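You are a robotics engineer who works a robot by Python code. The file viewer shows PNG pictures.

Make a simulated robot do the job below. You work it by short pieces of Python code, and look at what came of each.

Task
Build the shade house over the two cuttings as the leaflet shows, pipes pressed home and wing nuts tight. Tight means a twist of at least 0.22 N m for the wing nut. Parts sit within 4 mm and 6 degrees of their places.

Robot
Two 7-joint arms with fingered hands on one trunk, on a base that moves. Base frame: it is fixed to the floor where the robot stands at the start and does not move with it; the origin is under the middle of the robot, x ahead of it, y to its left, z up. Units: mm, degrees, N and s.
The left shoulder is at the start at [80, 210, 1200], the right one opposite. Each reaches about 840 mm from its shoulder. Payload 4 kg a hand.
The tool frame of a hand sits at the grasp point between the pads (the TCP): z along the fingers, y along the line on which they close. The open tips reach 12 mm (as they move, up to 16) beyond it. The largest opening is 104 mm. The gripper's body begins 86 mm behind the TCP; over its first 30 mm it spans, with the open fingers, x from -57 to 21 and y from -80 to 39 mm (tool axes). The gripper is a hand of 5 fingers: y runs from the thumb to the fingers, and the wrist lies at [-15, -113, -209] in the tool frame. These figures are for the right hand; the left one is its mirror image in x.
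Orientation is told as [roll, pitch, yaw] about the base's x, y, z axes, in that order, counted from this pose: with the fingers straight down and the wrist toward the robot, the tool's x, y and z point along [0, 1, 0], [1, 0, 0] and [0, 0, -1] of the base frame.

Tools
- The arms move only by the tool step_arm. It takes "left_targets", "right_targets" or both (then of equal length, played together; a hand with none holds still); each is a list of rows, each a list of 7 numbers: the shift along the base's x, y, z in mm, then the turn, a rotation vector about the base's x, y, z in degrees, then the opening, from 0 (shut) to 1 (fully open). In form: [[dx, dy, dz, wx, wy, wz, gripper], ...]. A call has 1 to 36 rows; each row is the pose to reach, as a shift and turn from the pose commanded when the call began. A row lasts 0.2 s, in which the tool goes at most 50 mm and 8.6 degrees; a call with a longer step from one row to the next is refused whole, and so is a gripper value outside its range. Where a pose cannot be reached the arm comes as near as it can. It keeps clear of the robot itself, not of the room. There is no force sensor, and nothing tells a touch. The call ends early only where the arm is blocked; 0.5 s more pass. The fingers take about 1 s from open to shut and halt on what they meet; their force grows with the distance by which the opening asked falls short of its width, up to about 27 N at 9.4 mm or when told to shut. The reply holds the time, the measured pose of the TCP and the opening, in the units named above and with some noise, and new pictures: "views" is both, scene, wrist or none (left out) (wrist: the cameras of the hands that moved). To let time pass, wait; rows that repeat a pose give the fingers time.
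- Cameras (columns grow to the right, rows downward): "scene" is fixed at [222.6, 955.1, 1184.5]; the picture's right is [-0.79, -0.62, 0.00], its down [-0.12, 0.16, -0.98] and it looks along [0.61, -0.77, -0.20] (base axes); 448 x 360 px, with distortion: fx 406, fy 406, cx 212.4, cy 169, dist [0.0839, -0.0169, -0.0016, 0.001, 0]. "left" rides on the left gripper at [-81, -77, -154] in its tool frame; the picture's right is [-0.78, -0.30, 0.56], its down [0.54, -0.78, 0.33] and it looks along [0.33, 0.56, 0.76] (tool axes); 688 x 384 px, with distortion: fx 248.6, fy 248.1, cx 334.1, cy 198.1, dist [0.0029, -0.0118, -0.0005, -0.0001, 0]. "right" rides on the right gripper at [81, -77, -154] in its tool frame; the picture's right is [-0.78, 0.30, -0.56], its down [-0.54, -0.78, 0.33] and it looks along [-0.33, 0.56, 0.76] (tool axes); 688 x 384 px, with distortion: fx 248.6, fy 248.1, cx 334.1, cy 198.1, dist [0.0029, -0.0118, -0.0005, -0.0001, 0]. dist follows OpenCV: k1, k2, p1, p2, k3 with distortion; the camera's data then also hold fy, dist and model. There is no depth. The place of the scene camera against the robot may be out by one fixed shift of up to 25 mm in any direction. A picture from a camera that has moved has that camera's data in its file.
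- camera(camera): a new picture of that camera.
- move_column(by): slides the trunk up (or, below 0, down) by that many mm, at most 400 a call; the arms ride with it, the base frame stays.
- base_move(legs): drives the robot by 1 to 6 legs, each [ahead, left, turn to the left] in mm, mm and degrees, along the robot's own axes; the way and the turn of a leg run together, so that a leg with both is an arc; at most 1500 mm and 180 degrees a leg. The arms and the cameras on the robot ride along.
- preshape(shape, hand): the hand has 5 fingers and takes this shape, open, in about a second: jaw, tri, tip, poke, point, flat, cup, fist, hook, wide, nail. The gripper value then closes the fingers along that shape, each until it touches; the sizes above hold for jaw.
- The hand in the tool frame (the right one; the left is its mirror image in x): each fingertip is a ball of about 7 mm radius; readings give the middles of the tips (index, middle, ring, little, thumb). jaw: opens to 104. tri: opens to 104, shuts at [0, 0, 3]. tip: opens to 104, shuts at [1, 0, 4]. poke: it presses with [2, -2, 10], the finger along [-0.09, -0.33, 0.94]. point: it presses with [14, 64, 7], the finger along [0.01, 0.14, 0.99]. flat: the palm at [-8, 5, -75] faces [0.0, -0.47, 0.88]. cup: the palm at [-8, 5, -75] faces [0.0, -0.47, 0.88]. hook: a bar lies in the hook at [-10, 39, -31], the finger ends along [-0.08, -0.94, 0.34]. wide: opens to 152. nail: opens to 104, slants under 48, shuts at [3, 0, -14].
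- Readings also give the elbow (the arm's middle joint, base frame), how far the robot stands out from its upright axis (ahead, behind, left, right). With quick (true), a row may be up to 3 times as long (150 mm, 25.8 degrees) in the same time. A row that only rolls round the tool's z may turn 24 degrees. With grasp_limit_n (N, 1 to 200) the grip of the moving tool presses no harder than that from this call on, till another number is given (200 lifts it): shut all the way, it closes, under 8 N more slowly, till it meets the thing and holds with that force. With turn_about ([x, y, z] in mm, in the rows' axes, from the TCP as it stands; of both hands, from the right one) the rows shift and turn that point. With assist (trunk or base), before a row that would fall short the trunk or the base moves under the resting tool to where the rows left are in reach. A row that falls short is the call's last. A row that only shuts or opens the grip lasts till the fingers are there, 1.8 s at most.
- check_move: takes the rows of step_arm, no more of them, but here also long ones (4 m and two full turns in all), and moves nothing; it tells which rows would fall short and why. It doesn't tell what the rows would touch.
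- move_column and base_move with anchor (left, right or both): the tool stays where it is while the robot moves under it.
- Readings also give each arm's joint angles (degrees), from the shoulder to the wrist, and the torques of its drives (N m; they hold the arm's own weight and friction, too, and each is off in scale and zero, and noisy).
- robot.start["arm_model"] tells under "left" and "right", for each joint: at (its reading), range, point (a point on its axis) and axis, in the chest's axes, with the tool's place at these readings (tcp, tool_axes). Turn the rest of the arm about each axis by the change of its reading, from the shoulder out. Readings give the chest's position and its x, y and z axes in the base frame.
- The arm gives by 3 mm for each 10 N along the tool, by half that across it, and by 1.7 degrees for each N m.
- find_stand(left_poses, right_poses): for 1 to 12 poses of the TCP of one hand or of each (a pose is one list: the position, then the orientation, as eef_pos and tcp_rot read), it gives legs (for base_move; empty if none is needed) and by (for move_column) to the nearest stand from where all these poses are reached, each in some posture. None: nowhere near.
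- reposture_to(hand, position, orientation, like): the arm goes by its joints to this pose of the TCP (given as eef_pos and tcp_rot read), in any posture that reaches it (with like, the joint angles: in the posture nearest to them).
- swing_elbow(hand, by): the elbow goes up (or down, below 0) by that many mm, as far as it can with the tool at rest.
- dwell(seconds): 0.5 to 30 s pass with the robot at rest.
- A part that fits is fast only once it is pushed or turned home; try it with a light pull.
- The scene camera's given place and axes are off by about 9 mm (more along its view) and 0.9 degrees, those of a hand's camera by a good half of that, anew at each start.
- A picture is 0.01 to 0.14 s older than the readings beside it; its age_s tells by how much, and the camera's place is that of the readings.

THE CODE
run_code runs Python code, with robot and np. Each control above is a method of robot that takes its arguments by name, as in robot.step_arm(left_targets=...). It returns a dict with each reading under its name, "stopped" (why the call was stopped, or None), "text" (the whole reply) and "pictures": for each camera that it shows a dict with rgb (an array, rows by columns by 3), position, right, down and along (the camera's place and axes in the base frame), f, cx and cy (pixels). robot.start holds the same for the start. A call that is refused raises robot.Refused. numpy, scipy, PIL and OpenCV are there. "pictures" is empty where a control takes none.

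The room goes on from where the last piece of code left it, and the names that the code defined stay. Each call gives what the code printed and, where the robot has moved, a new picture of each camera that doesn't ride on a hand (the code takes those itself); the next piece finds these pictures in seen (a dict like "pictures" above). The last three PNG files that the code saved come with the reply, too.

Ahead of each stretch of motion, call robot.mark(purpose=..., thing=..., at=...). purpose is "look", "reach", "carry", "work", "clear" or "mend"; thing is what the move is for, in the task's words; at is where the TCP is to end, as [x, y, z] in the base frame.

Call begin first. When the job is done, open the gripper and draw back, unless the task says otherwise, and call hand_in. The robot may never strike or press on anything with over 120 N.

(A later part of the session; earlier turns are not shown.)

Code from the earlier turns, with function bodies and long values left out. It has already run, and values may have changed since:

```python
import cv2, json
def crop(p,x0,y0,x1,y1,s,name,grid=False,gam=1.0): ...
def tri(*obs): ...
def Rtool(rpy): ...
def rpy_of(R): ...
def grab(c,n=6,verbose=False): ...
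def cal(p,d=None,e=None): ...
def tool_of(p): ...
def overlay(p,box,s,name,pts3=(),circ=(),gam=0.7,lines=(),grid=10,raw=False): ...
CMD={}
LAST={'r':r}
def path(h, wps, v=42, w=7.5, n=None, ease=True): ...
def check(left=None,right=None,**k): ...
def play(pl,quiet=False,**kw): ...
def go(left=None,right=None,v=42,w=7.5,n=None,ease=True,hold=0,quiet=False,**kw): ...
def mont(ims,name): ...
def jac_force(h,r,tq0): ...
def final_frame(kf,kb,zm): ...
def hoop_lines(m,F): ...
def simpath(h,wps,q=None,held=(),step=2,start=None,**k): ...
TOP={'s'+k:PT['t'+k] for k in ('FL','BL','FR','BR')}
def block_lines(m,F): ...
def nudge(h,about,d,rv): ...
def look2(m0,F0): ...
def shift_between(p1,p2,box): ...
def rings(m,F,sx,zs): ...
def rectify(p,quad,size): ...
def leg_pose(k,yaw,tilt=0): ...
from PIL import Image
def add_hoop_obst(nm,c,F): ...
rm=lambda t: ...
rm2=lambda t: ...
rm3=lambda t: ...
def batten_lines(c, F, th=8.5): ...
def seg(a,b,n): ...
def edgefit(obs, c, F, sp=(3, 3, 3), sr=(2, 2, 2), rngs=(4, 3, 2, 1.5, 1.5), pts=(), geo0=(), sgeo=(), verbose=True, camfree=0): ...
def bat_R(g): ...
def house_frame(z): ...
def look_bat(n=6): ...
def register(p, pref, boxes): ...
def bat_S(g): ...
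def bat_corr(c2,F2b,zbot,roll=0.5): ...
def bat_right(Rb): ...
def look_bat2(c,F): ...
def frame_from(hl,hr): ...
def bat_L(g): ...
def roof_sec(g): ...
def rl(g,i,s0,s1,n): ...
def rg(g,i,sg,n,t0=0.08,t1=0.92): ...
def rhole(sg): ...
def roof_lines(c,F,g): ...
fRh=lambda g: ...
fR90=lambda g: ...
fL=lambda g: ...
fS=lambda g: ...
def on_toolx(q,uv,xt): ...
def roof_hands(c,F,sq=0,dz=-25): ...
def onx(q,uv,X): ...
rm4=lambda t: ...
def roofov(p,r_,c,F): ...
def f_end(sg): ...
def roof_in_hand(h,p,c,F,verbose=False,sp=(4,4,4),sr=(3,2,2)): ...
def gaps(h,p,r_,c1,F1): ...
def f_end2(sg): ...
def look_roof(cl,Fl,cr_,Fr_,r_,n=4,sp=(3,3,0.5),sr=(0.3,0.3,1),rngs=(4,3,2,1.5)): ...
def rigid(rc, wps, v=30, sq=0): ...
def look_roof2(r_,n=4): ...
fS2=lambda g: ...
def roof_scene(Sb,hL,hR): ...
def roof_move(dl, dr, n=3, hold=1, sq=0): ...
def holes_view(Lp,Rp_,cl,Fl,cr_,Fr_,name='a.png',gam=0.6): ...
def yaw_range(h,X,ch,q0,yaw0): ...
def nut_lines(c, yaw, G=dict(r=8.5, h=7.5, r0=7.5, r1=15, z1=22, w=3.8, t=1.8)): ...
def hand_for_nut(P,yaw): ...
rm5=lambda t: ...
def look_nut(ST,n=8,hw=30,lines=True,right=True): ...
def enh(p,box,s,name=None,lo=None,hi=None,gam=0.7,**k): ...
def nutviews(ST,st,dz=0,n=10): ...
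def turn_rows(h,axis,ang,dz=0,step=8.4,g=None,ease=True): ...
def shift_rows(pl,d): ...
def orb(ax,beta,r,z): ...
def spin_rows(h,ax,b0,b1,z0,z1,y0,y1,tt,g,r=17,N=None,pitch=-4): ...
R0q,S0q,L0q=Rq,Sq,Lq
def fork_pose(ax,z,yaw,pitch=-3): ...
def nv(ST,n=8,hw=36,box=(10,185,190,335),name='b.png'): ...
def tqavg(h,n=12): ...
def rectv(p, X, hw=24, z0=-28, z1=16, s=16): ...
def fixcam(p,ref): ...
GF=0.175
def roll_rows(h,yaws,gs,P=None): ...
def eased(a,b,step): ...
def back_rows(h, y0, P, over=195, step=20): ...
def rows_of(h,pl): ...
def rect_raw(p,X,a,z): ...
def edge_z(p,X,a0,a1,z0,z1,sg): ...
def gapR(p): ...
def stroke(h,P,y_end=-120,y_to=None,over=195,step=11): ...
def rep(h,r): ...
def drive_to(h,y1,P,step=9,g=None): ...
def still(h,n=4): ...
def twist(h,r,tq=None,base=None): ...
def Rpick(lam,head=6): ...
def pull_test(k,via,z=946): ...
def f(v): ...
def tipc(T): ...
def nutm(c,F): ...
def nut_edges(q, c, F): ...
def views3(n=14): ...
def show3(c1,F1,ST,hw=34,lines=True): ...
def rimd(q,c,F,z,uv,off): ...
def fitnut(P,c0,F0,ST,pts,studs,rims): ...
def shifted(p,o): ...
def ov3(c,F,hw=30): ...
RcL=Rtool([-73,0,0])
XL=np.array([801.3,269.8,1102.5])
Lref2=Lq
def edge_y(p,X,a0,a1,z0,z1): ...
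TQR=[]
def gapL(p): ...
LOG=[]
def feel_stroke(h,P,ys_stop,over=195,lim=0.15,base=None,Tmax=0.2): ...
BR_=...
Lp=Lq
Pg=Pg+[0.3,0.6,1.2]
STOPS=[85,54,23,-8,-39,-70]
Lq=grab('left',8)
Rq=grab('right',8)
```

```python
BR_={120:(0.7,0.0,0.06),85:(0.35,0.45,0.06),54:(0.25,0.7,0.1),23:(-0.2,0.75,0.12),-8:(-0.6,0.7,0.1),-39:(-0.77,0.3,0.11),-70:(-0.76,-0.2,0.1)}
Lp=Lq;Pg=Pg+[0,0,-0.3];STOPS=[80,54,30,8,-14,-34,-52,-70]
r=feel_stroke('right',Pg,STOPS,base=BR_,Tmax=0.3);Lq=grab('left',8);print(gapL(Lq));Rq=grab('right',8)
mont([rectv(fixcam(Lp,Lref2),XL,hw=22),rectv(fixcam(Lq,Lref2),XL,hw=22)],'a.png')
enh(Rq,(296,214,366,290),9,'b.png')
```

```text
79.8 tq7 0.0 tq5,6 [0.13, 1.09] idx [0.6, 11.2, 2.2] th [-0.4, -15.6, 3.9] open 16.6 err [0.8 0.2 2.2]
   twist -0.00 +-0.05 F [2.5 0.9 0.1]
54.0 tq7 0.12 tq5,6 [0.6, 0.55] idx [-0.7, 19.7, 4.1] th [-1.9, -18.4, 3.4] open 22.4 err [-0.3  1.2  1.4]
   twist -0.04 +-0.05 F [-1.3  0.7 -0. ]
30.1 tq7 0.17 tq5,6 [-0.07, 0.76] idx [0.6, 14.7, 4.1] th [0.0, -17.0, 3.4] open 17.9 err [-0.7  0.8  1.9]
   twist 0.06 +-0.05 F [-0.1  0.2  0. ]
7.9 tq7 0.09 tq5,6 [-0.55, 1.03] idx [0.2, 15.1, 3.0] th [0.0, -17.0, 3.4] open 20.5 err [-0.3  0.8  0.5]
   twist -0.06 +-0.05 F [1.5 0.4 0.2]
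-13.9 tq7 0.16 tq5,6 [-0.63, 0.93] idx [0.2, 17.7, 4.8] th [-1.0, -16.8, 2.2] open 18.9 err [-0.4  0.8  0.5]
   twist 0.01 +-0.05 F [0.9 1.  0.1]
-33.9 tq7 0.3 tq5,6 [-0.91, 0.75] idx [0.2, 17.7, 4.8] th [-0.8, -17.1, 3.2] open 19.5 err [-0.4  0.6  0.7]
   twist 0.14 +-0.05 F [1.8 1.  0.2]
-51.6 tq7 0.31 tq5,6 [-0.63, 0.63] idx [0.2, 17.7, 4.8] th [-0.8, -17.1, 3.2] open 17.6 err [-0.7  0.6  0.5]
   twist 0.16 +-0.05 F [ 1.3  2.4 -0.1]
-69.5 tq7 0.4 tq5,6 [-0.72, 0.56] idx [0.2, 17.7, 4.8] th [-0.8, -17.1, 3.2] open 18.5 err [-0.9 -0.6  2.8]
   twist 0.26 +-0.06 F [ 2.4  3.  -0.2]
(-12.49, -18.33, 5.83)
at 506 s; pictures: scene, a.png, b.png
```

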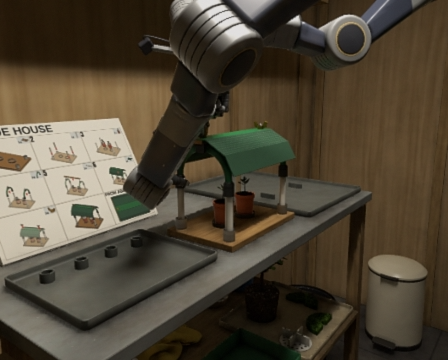

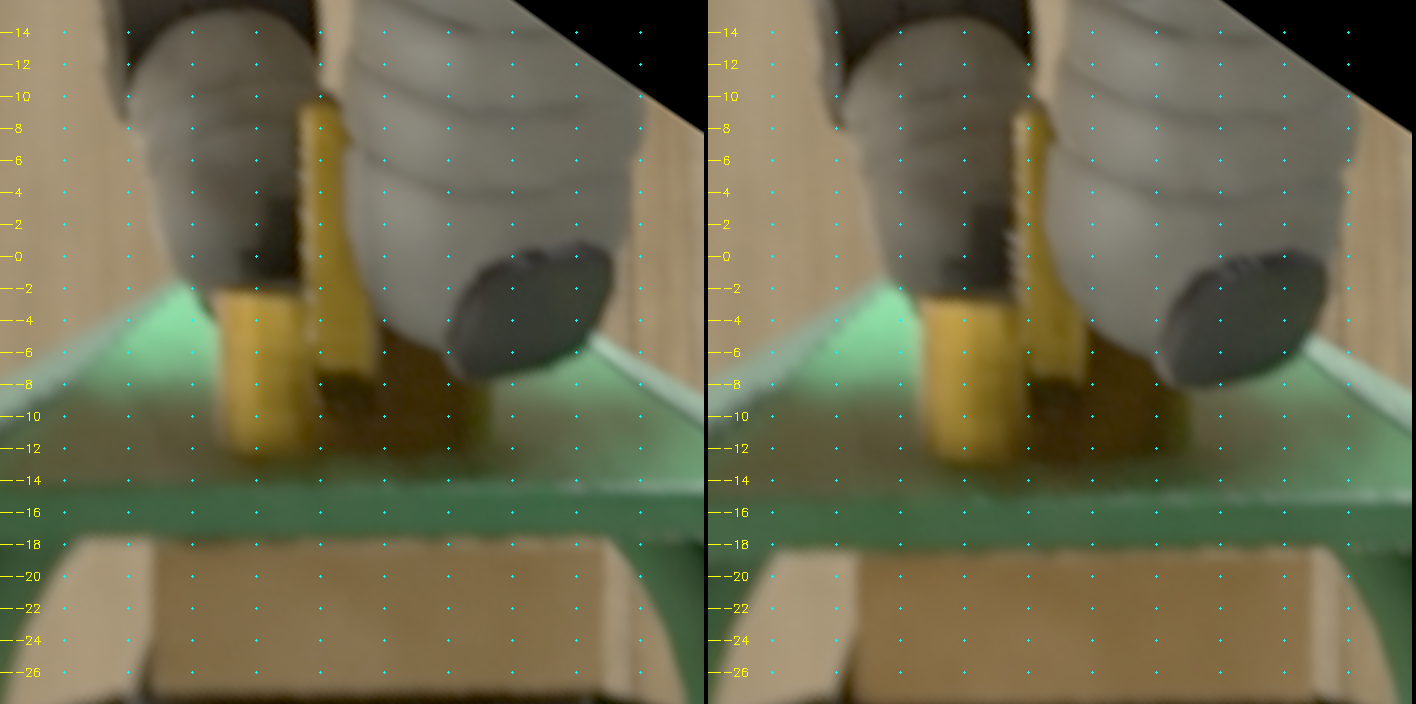

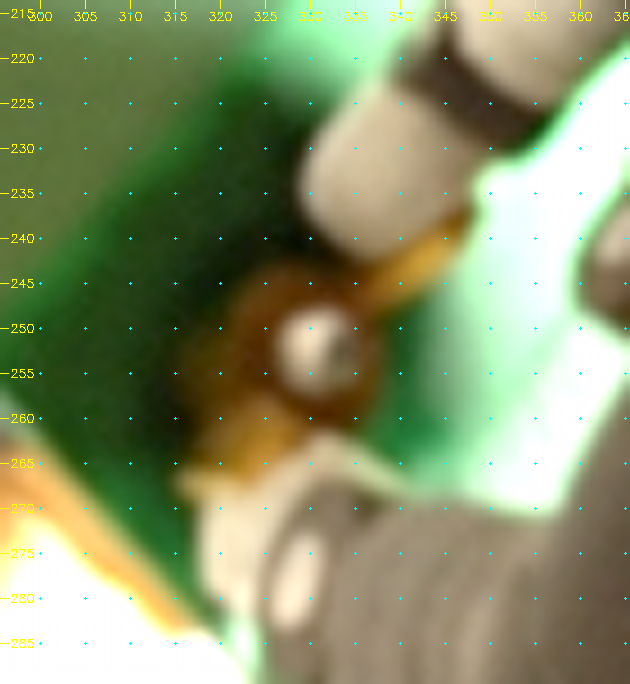

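```python
Lp,Rp=Lq,Rq
pl=back_rows('right',-70,Pg);pl+=[pl[-1]]*2;ys=eased(125,98,8);pl+=roll_rows('right',ys,[GF]*len(ys),Pg)
r=play({'right':pl},quiet=True);rep('right',r);T_=twist('right',r,base=BR_);Rs_=[grab('right',5)];y=98
while T_<0.37 and y>62 and not r['stopped']:
    y-=12;r=drive_to('right',y,Pg,step=6);rep('right',r);T_=twist('right',r,base=BR_);Rs_.append(grab('right',5))
tqc=still('right',2);twist('right',LAST['r'],tqc,base=BR_)
Lq=grab('left',8);print(gapL(Lq))
mont([enh(p,(296,214,366,290),5,None) for p in [Rp]+Rs_],'b.png')
mont([rectv(fixcam(Lp,Lref2),XL,hw=22),rectv(fixcam(Lq,Lref2),XL,hw=22)],'a.png')
```

```text
98.7 tq7 0.09 tq5,6 [0.28, 1.34] idx [-0.2, 17.8, 3.7] th [-3.5, -19.5, 3.2] open 18.7 err [-1.7 -0.2 -0. ]
   twist 0.19 +-0.05 F [3.6 1.9 0.1]
86.8 tq7 0.25 tq5,6 [0.43, 1.13] idx [-0.2, 17.8, 3.7] th [-1.1, -19.4, 2.6] open 19.4 err [-1.4  0.3 -0.5]
   twist 0.27 +-0.05 F [1.6 2.1 0.3]
74.5 tq7 0.32 tq5,6 [0.24, 1.38] idx [-0.1, 17.4, 3.4] th [-1.4, -18.7, 3.5] open 19.0 err [-1.1  2.   0.5]
   twist 0.34 +-0.05 F [2.3 2.1 0.3]
62.9 tq7 0.44 tq5,6 [0.27, 1.21] idx [1.3, 16.8, 4.5] th [-1.1, -17.3, 2.6] open 18.3 err [-0.6  2.2  0.7]
   twist 0.42 +-0.05 F [1.2 1.8 0.3]
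tq [ 0.98 12.33  1.2   6.48  0.18  1.19  0.42] idx [-0.2 16.7  4. ] th [ -1.1 -17.3   2.6] pos [ 802.1  271.  1107.2] rot [ 0.15 -0.25 63.1 ] open 18.4
   twist 0.41 +-0.05 F [1.4 1.5 0.3]
(-11.86, -17.18, 5.32)
at 514 s; pictures: scene, b.png, a.png
```

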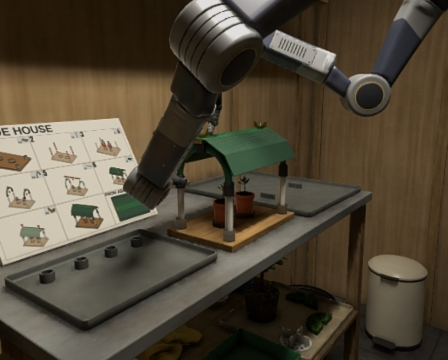

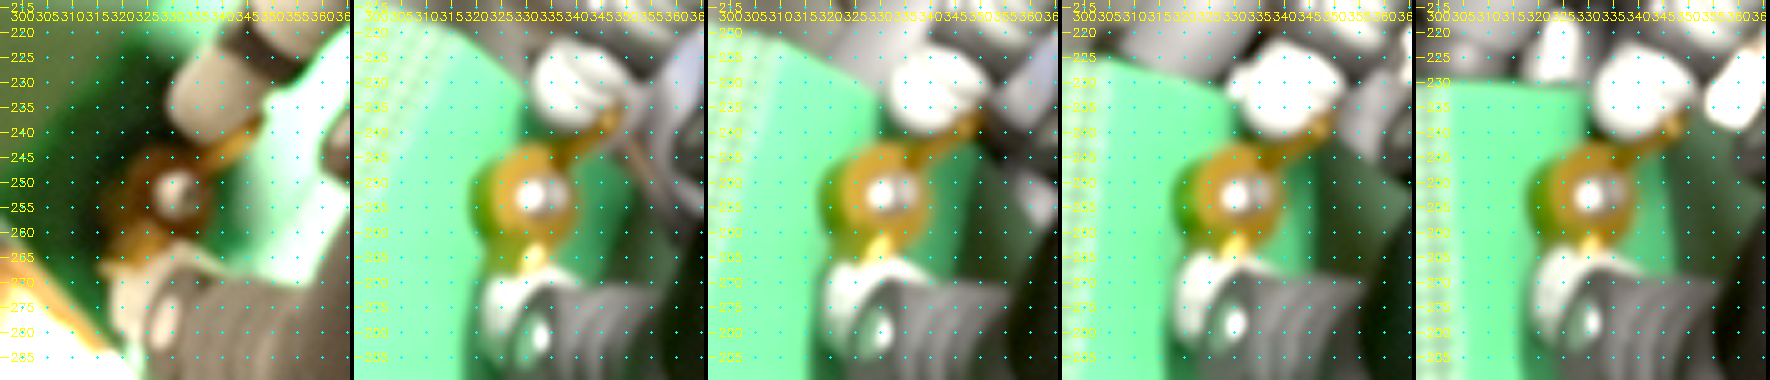

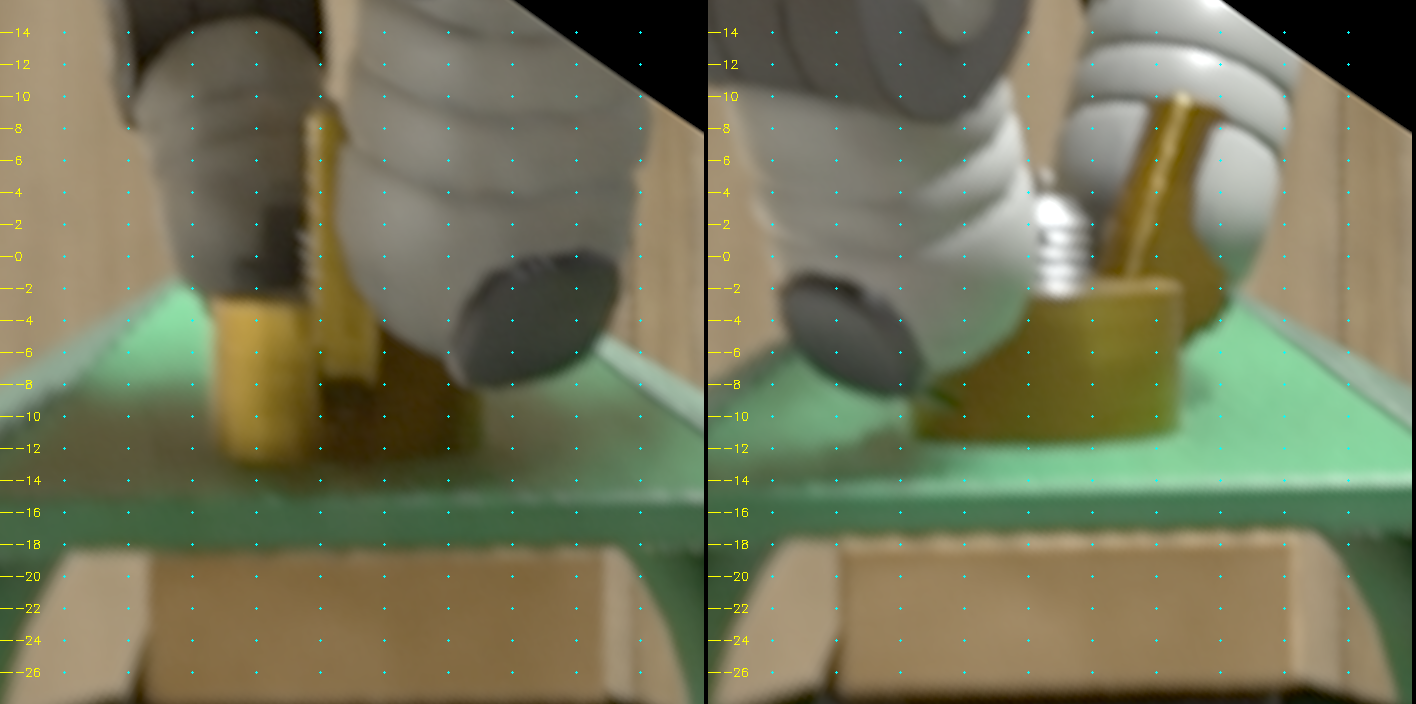

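```python
Ltight=Lq
robot.mark(purpose='clear',thing='wing nut on the left stud',at=[760,170,1185])
xl,Rl,_=CMD['left']
pl_r=[(Pg,Rtool([0,0,y]),g) for y,g in((67,0.2),(73,0.28),(79,0.38),(82,0.46))]+[(Pg+np.array(d),Rtool([0,0,y]),g) for d,y,g in(([0,0,8],82,0.48),([0,0,30],78,0.52),([-5,-15,55],70,0.6),([-18,-48,70],62,0.7),([-32,-82,76],54,0.8),([-41,-100,78],50,0.85))]
pl_l=[(xl+[0,0,1],Rl,g) for g in(0,0,0,0,0,0,0.15,0.3,0.36,0.36)]
r=play({'left':pl_l,'right':pl_r},grasp_limit_n=14)
Lq,Rq,Sq=views3(10)
for nm,bx in(('BL',(172,170,190,228)),('FL',(222,178,238,240)),('FR',(275,160,290,212)),('board',(200,225,240,255)),('roof',(230,145,292,180))): print(nm,shift_between(S0q,Sq,bx))
mont([rectv(Ltight,XL,hw=22),rectv(Lq,XL,hw=22)],'a.png');crop(Rq,0,0,688,384,2,'b.png',gam=0.6)
```

```text
t=516.5 left pos [871.2 274.3 983.2] rot [-73.1   0.4   0.2] open 34.3 err [0.68 2.07 2.18] q [  46.   50. -120.   40.   20.   48.  116.] tq [-0.12, 10.54, 3.02, 1.79, 0.51, 0.99, -0.04]
t=516.5 right pos [ 761.1  169.1 1184.6] rot [ 0.3 -0.1 50.2] open 87.8 err [-0.7   0.3   0.05] q [ -25.   29.   -1.  107.   15. -101.  -17.] tq [-0.04, 9.28, -0.02, 4.17, 0.23, 0.63, 0.04]
BL [0.2800000011920929, -0.12999999523162842]
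FL [-0.05000000074505806, 0.28999999165534973]
FR [0.09000000357627869, -0.17000000178813934]
board [0.029999999329447746, 0.029999999329447746]
roof [0.07000000029802322, 0.10000000149011612]
at 516 s; pictures: scene, a.png, b.png
```

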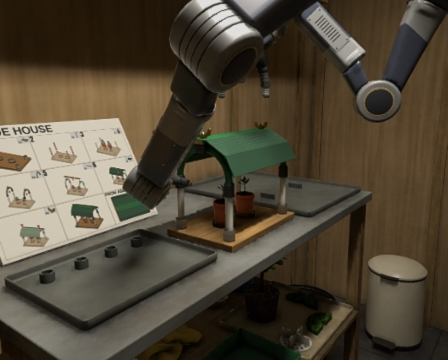

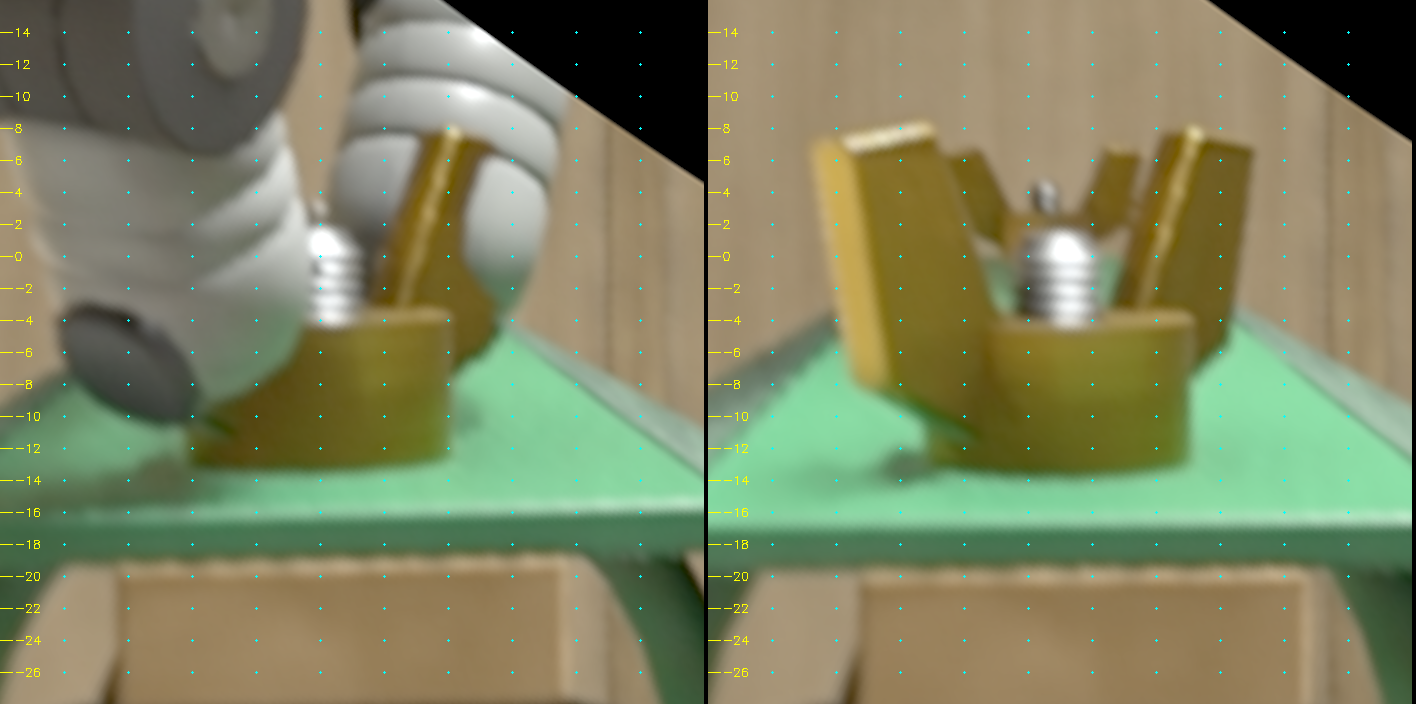

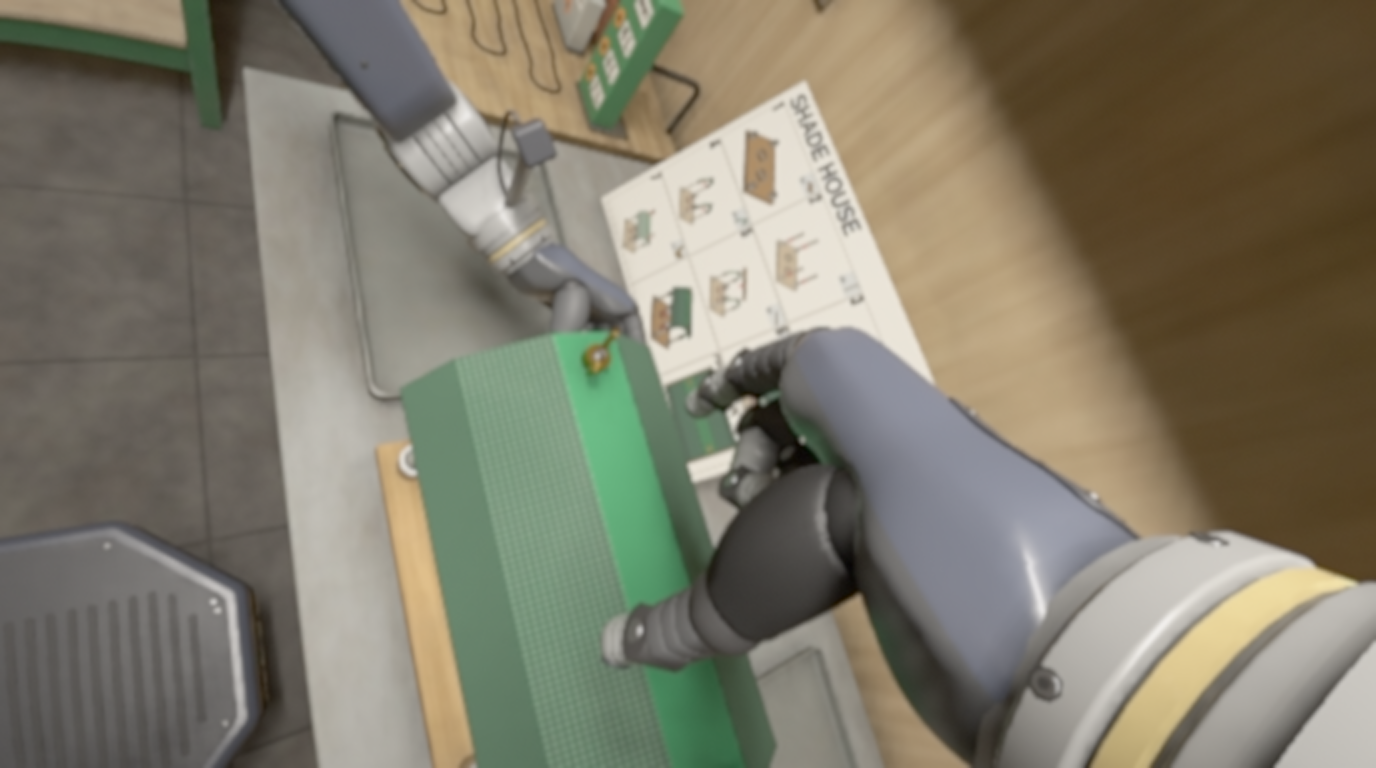

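```python
def pull_L(k,via,z=947):
    C=np.array([TOP[k][0]-0.5,TOP[k][1]-1.5,z]);G=C-3.5*RcL[:,2]
    W=via+[(G,RcL,0.3)];c=robot.check_move(left_targets=rows_of('left',path('left',W,v=34)))['text'];assert 'every row' in c,c
    robot.mark(purpose='work',thing='light pull on a left pipe',at=[float(v) for v in G])
    r=go(left=W,v=34 if via else 14)
    r=go(left=[(None,None,0.0)],n=1,grasp_limit_n=12);tq0=np.array(r['left_joint torques']);print(r['left_fingertips'][0],r['left_fingertips'][4])
    La=grab('left',8);Sa=grab('scene',8)
    r=go(left=[(G+[0,0,5.5],None,None)],n=3,ease=False);print('force',jac_force('left',r,tq0),r['left_fingertips'][0],r['left_fingertips'][4])
    Lb=grab('left',8);Sb=grab('scene',8);print('hand rise',tool_of(Lb)[0]-tool_of(La)[0])
    return G,La,Lb,Sa,Sb,tq0
G,La,Lb,Sa,Sb,tq0=pull_L('sBL',[])
mont([crop(p,160,150,250,255,6.5,None,gam=0.6,grid=10) for p in(Sa,Sb)],'b.png')
print('scene cuff',shift_between(Sa,Sb,(174,170,187,186)),'socket',shift_between(Sa,Sb,(166,214,192,238)))
```

```text
t=517.7 left pos [869.7 273.3 948. ] rot [-73.1   0.4   0.1] open 30.3 err [-0.62  1.07 -0.02] q [  38.   45. -117.   27.   21.   55.  116.] tq [0.27, 11.19, 1.88, 1.81, 0.55, 0.97, -0.06]
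t=519.0 left pos [870.2 273.5 948.8] rot [-73.1   0.4   0.2] open 8.1 err [-0.12  1.27  0.78] q [  38.   45. -117.   27.   21.   55.  116.] tq [-0.38, 10.44, 2.03, 1.29, 0.31, 1.28, 0.01]
[-0.8, 12.4, 5.4] [-0.4, -12.5, 2.7]
t=520.1 left pos [872.1 272.5 952.3] rot [-72.9   0.4   0.2] open 7.9 err [ 1.78  0.27 -1.22] q [  40.   46. -118.   29.   21.   54.  116.] tq [-0.58, 14.26, 4.5, 2.75, 1.62, 2.72, 0.28]
force [ 2.56 -0.46  8.54] [-1.3, 10.3, 6.1] [1.3, -14.5, 2.9]
hand rise [ 0.47 -0.5   4.77]
scene cuff [0.12999999523162842, -3.0299999713897705] socket [0.05999999865889549, -0.4699999988079071]
at 520 s; pictures: scene, b.png
```

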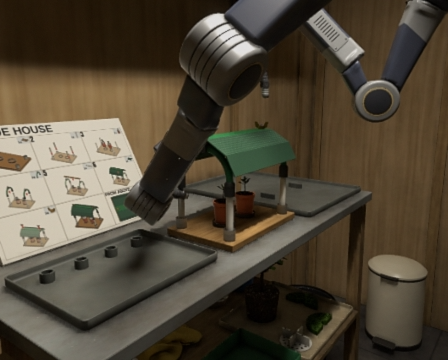

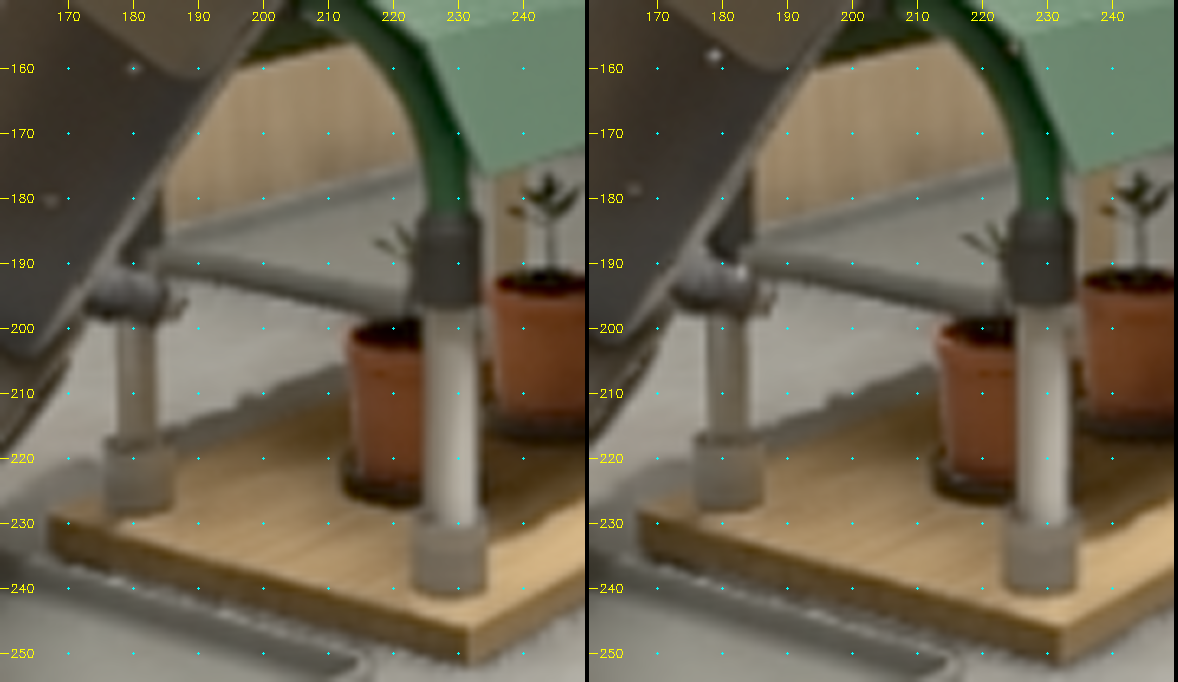

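```python
r=go(left=[(G+[0,0,0.5],None,0.0)],n=2,ease=False,quiet=True)
r=go(left=[(None,None,0.36)],n=1,quiet=True)
Gf=np.array([TOP['sFL'][0]-0.5,TOP['sFL'][1]-1.5,947])-3.5*RcL[:,2]
via=[(G-42*RcL[:,2],RcL,0.36),([800,333,965],RcL,0.36),(Gf-32*RcL[:,2],RcL,0.36)]
simpath('left',via+[(Gf,RcL,0.3)],v=34,step=2)
G,La,Lb,Sa,Sb,tq0=pull_L('sFL',via)
mont([crop(p,190,150,280,255,6.5,None,gam=0.6,grid=10) for p in(Sa,Sb)],'b.png')
mont([crop(La,260,170,460,330,3.4,None,gam=0.6,grid=20),crop(Lb,260,170,460,330,3.4,None,gam=0.6,grid=20)],'a.png')
print('socket',shift_between(Sa,Sb,(218,226,242,255)))
```

```text
0 [870. 294. 955.] [  39.   45. -118.   24.   20.   59.  118.] 0 elbow [ 567.  504. 1235.] clear 20 hand10 hB9
2 [838. 328. 964.] [  51.   48. -124.   33.   17.   58.  116.] 0 elbow [ 537.  541. 1246.] clear 45 hand10 hB9
4 [765. 326. 963.] [  69.   49. -133.   51.   14.   53.  109.] 0 elbow [ 476.  575. 1251.] clear 54 hand5 table
6 [730. 285. 953.] [  75.   45. -137.   58.   14.   48.  104.] 0 elbow [ 451.  570. 1237.] clear 15 hand10 hB0
7 [730. 269. 948.] [  74.   43. -136.   58.   14.   46.  102.] 0 elbow [ 452.  563. 1230.] clear 5 hand10 sFL
t=524.8 left pos [729.7 270.7 948.5] rot [-73.2   0.3   0.2] open 33.7 err [-0.61  1.66  0.48] q [  76.   43. -135.   59.   10.   45.  104.] tq [-0.27, 7.41, 2.68, 3.57, 0.35, 1.2, 0.03]
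t=526.7 left pos [729.8 270.7 948.7] rot [-73.2   0.3   0.2] open 13.0 err [-0.51  1.66  0.68] q [  76.   43. -135.   59.   10.   45.  104.] tq [-0.22, 6.87, 2.9, 3.62, 0.41, 1.18, 0.01]
[-1.6, 11.9, 4.0] [0.3, -12.3, 2.4]
t=527.8 left pos [730.6 270.2 952.8] rot [-73.    0.4   0.2] open 13.6 err [ 0.29  1.16 -0.72] q [  77.   44. -136.   61.   10.   44.  104.] tq [0.12, 7.39, 4.28, 6.32, 0.92, 2.97, 0.2]
force [-2.49  1.67  9.05] [-1.6, 11.9, 4.0] [0.3, -12.6, 2.0]
hand rise [ 0.89 -1.64  4.3 ]
socket [-0.699999988079071, -0.5799999833106995]
at 528 s; pictures: scene, b.png, a.png
```

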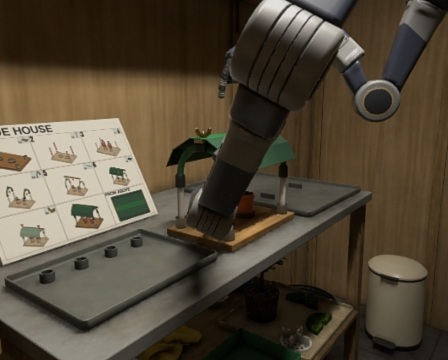

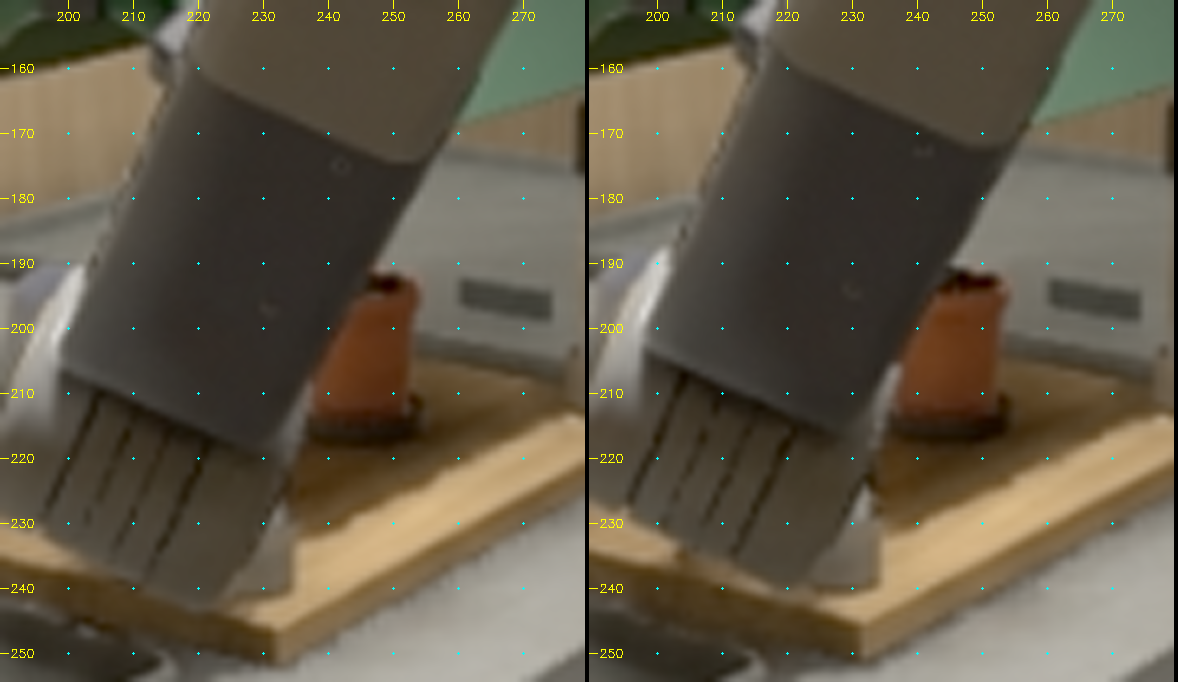

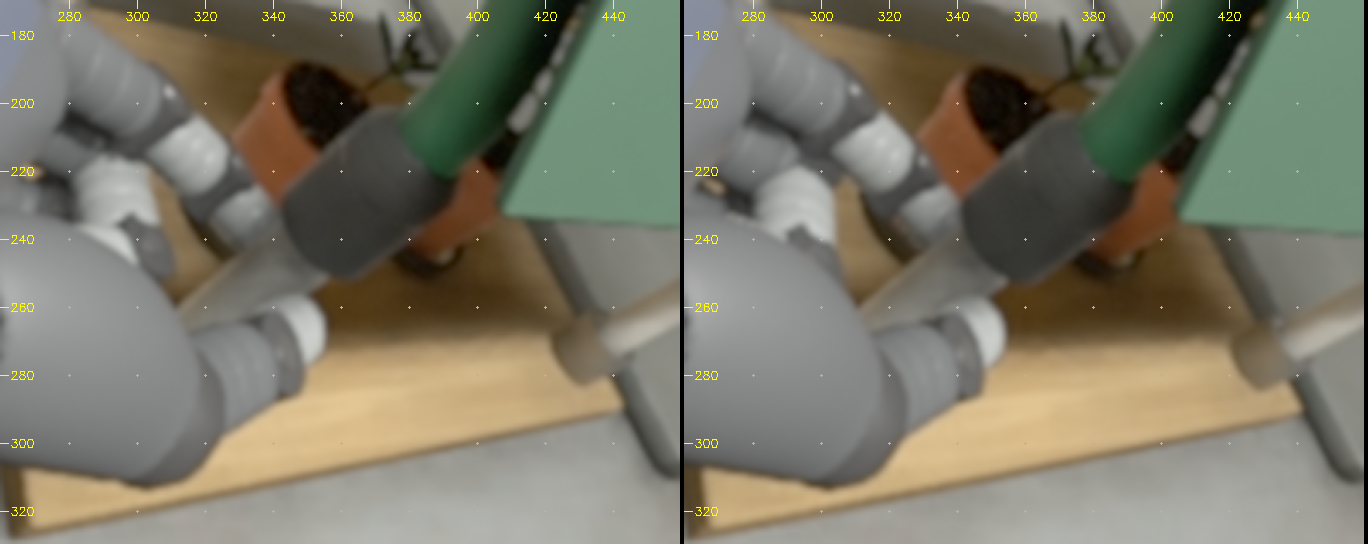

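```python
PE=np.array([690,440,1075.]);robot.mark(purpose='clear',thing='front left pipe',at=[float(v) for v in PE])
r=go(left=[(G+[0,0,0.3],None,0.0)],n=2,ease=False,quiet=True)
r=go(left=[(None,None,0.36)],n=1,quiet=True)
W=[(G-45*RcL[:,2],RcL,0.45),([712,385,1010],Rtool([-68,0,0]),0.8),(PE,Rtool([-60,0,0]),1.0)]
check(left=W)
r=go(left=W,grasp_limit_n=200)
Lq,Rq,Sq=views3(14)
for nm,bx in(('BL',(172,170,190,228)),('FL',(222,178,238,240)),('FR',(275,160,290,212)),('board',(200,225,240,255)),('roof',(230,145,292,180)),('pots',(236,175,258,220))):
    try: print(nm,shift_between(S0q,Sq,bx))
    except Exception as e: print(nm,'hidden')
mont([crop(S0q,150,100,320,270,4,None,gam=0.7,grid=20),crop(Sq,150,100,320,270,4,None,gam=0.7,grid=20)],'a.png')
crop(Lq,200,60,688,384,2.8,'b.png',gam=0.6)
```

```text
7 rows: every row is in reach
left fingertips at the last pose, as now bent (base frame): [[716.0, 438.0, 1074.0], [687.0, 487.0, 1093.0], [683.0, 503.0, 1083.0], [682.0, 515.0, 1076.0], [665.0, 439.0, 1075.0]]
t=532.0 left pos [ 691.   440.4 1076.2] rot [-60.   0.   0.] open 96.8 err [1.  0.4 1.2] q [  94.   78. -138.   84.    4.   46.  115.] tq [-0.42, 9.61, 3.89, 1.56, 0.64, 0.95, -0.02]
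BL [-0.25, 0.07999999821186066]
FL [-0.36000001430511475, 0.3400000035762787]
FR [-0.10999999940395355, -0.07000000029802322]
board [-0.3400000035762787, 0.09000000357627869]
roof [-0.14000000059604645, 0.10999999940395355]
pots [-0.07999999821186066, 0.1899999976158142]
at 555 s; pictures: scene, a.png, b.png
```

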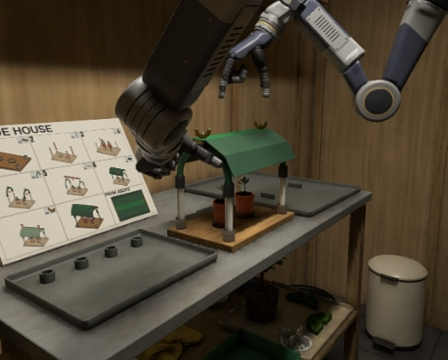

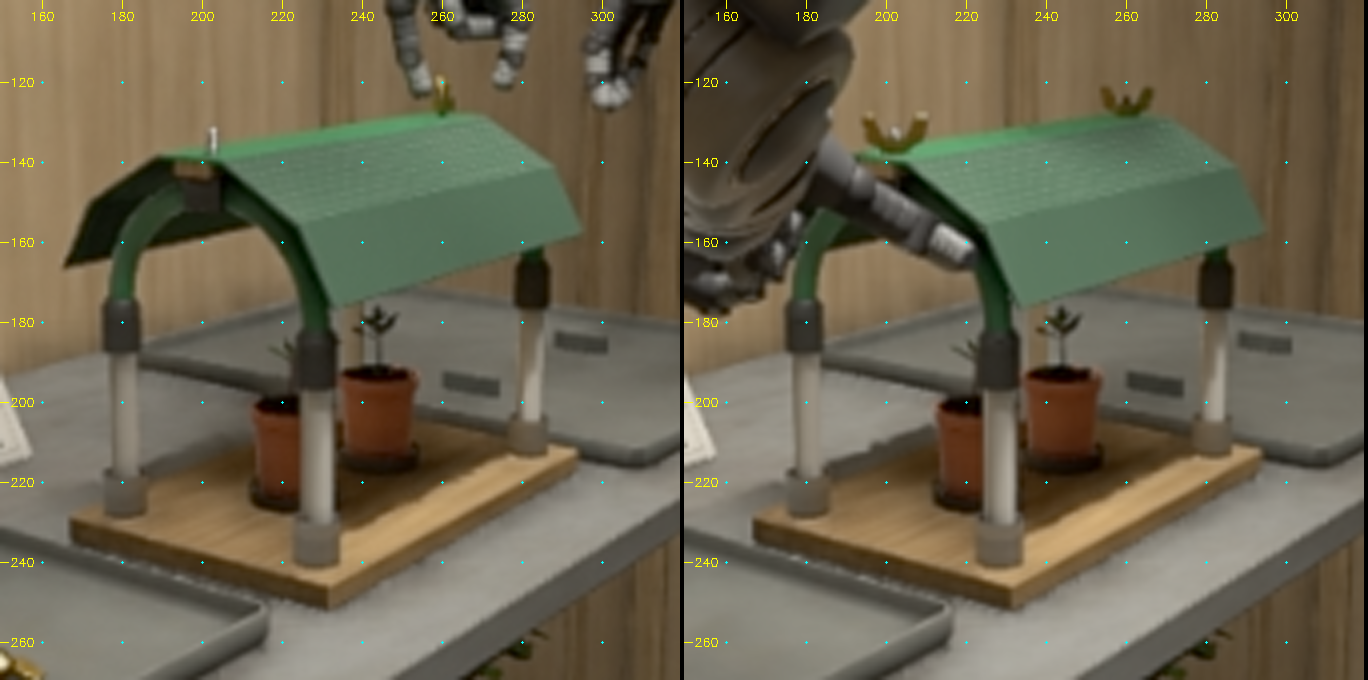

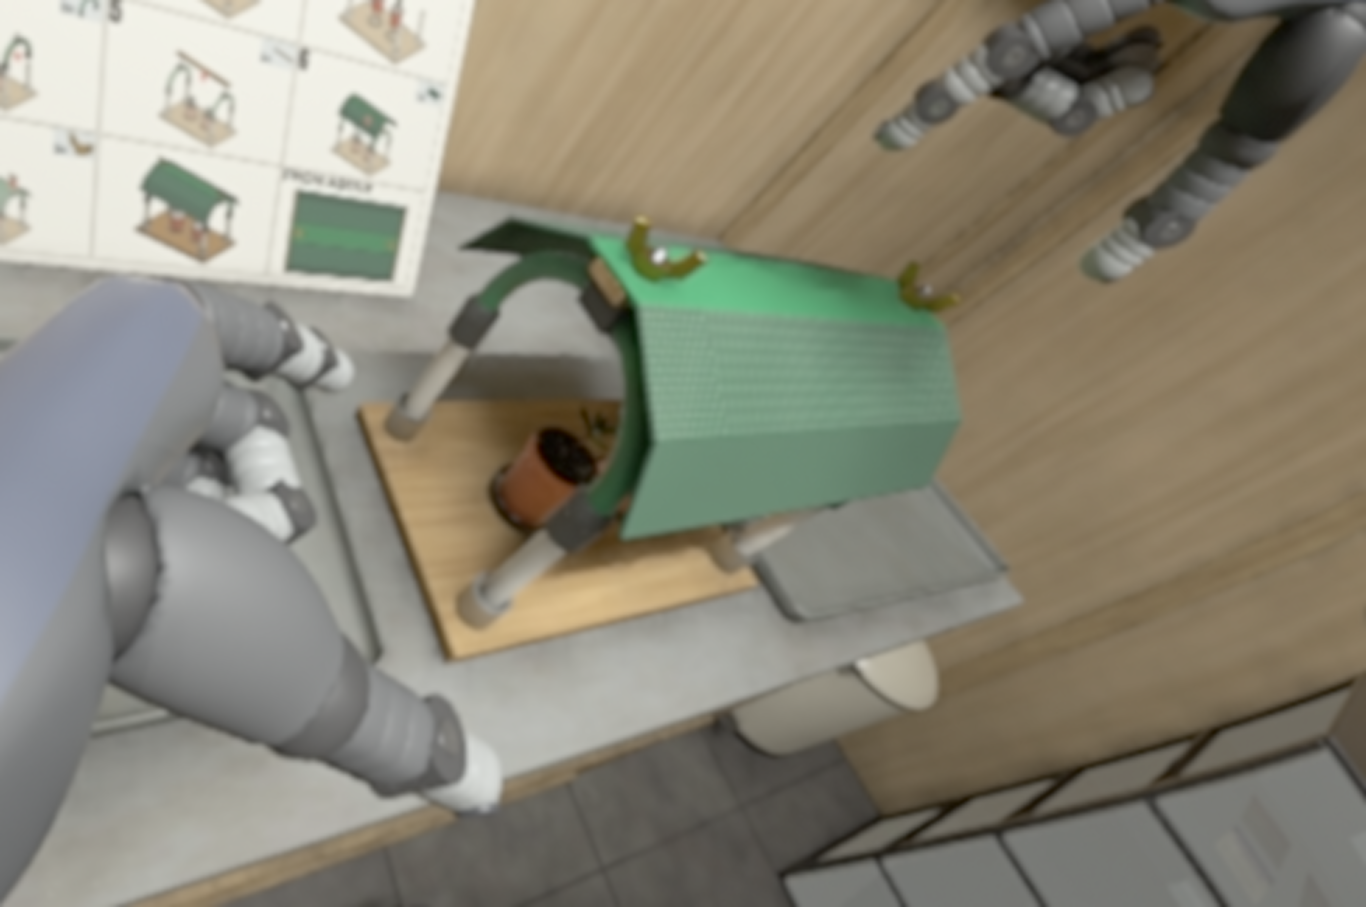

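```python
S1=grab('scene',8);L1=grab('left',8);R1=grab('right',8)
for nm,bx in(('FL',(222,178,238,240)),('FR',(275,160,290,212)),('roof',(230,145,292,180)),('nutR',(250,116,270,132)),('nutL',(195,124,212,140))): print(nm,shift_between(Sq,S1,bx))
d=np.abs(S1['avg']-Sq['avg']).mean(2);ys_,xs_=np.where(d>14);print(len(xs_),(xs_.min(),xs_.max(),ys_.min(),ys_.max()) if len(xs_) else None)
mL,FL_=final_frame('sFL','sBL',967.3);mR,FR_=final_frame('sFR','sBR',967.3)
print('ideal studs',mL+[0,0,136],mR+[0,0,136])
print('left stud',tri((cal(S1),(202.3,131.6)),(cal(R1),(299.3,177.8))))
hl,hr=hoop_lines(mL,FL_),hoop_lines(mR,FR_)
k=dict(lines=hl['lines']+hr['lines'],circ=hl['circ']+hr['circ'])
overlay(L1,(320,120,560,310),5.5,'a.png',gam=0.6,grid=20,**k)
overlay(S1,(160,110,305,255),7,'b.png',gam=0.7,grid=20,**k)
Image.fromarray(cv2.resize(S1['avg'].astype(np.uint8),None,fx=2.4,fy=2.4,interpolation=cv2.INTER_CUBIC)).save('c.png')
```

```text
FL [-0.0, 0.0]
FR [0.0, -0.009999999776482582]
roof [0.0, -0.009999999776482582]
nutR [0.009999999776482582, -0.0]
nutL [-0.0, -0.0]
0 None
ideal studs [ 800.81  268.79 1103.3 ] [ 806.82   18.44 1103.3 ]
left stud (array([ 800.7,  269.3, 1102.8]), [1.3, 1.3])
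at 570 s; pictures: a.png, b.png, c.png
```

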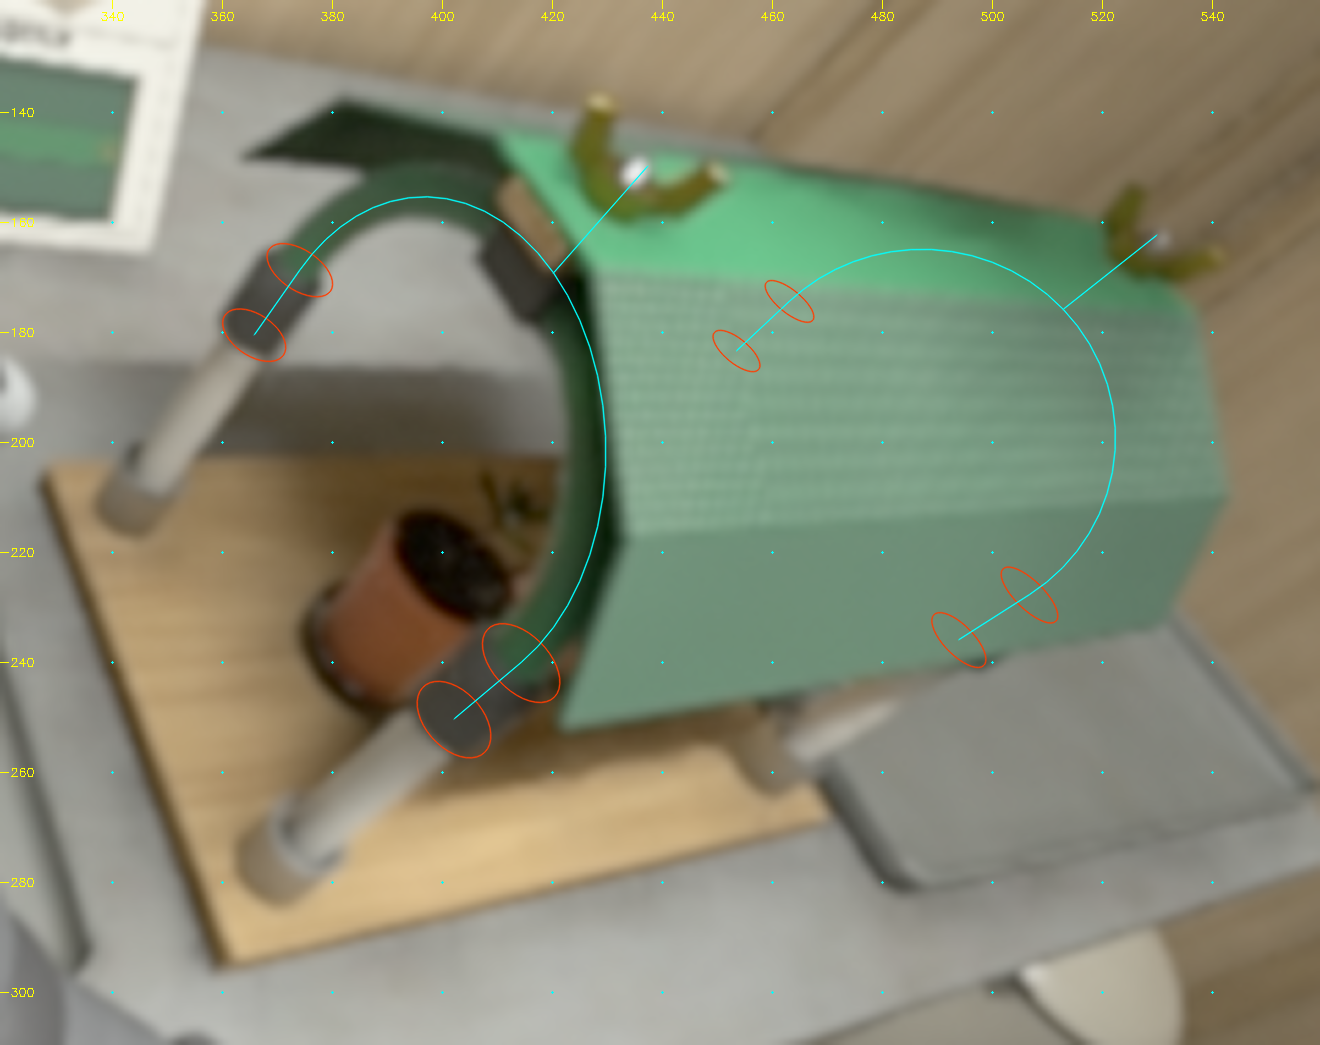

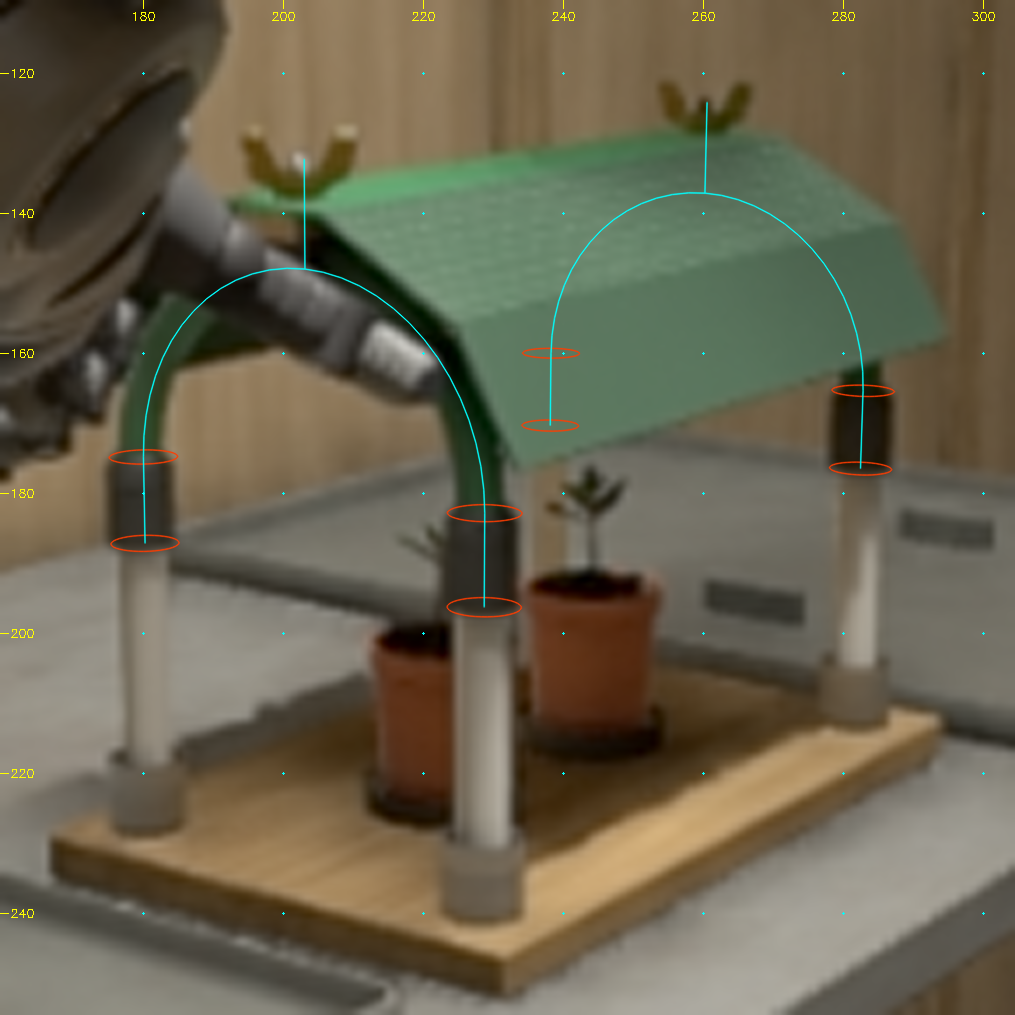

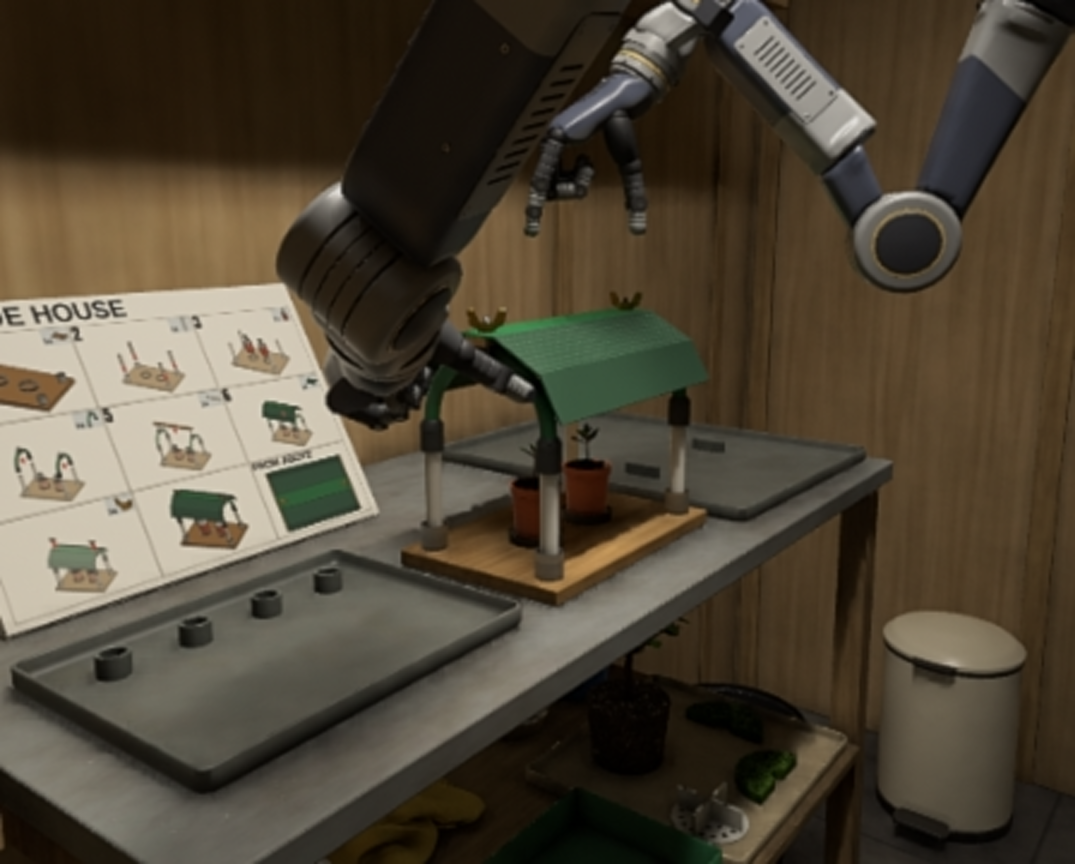

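Request:
hand_in()

```text
Handed in.
```

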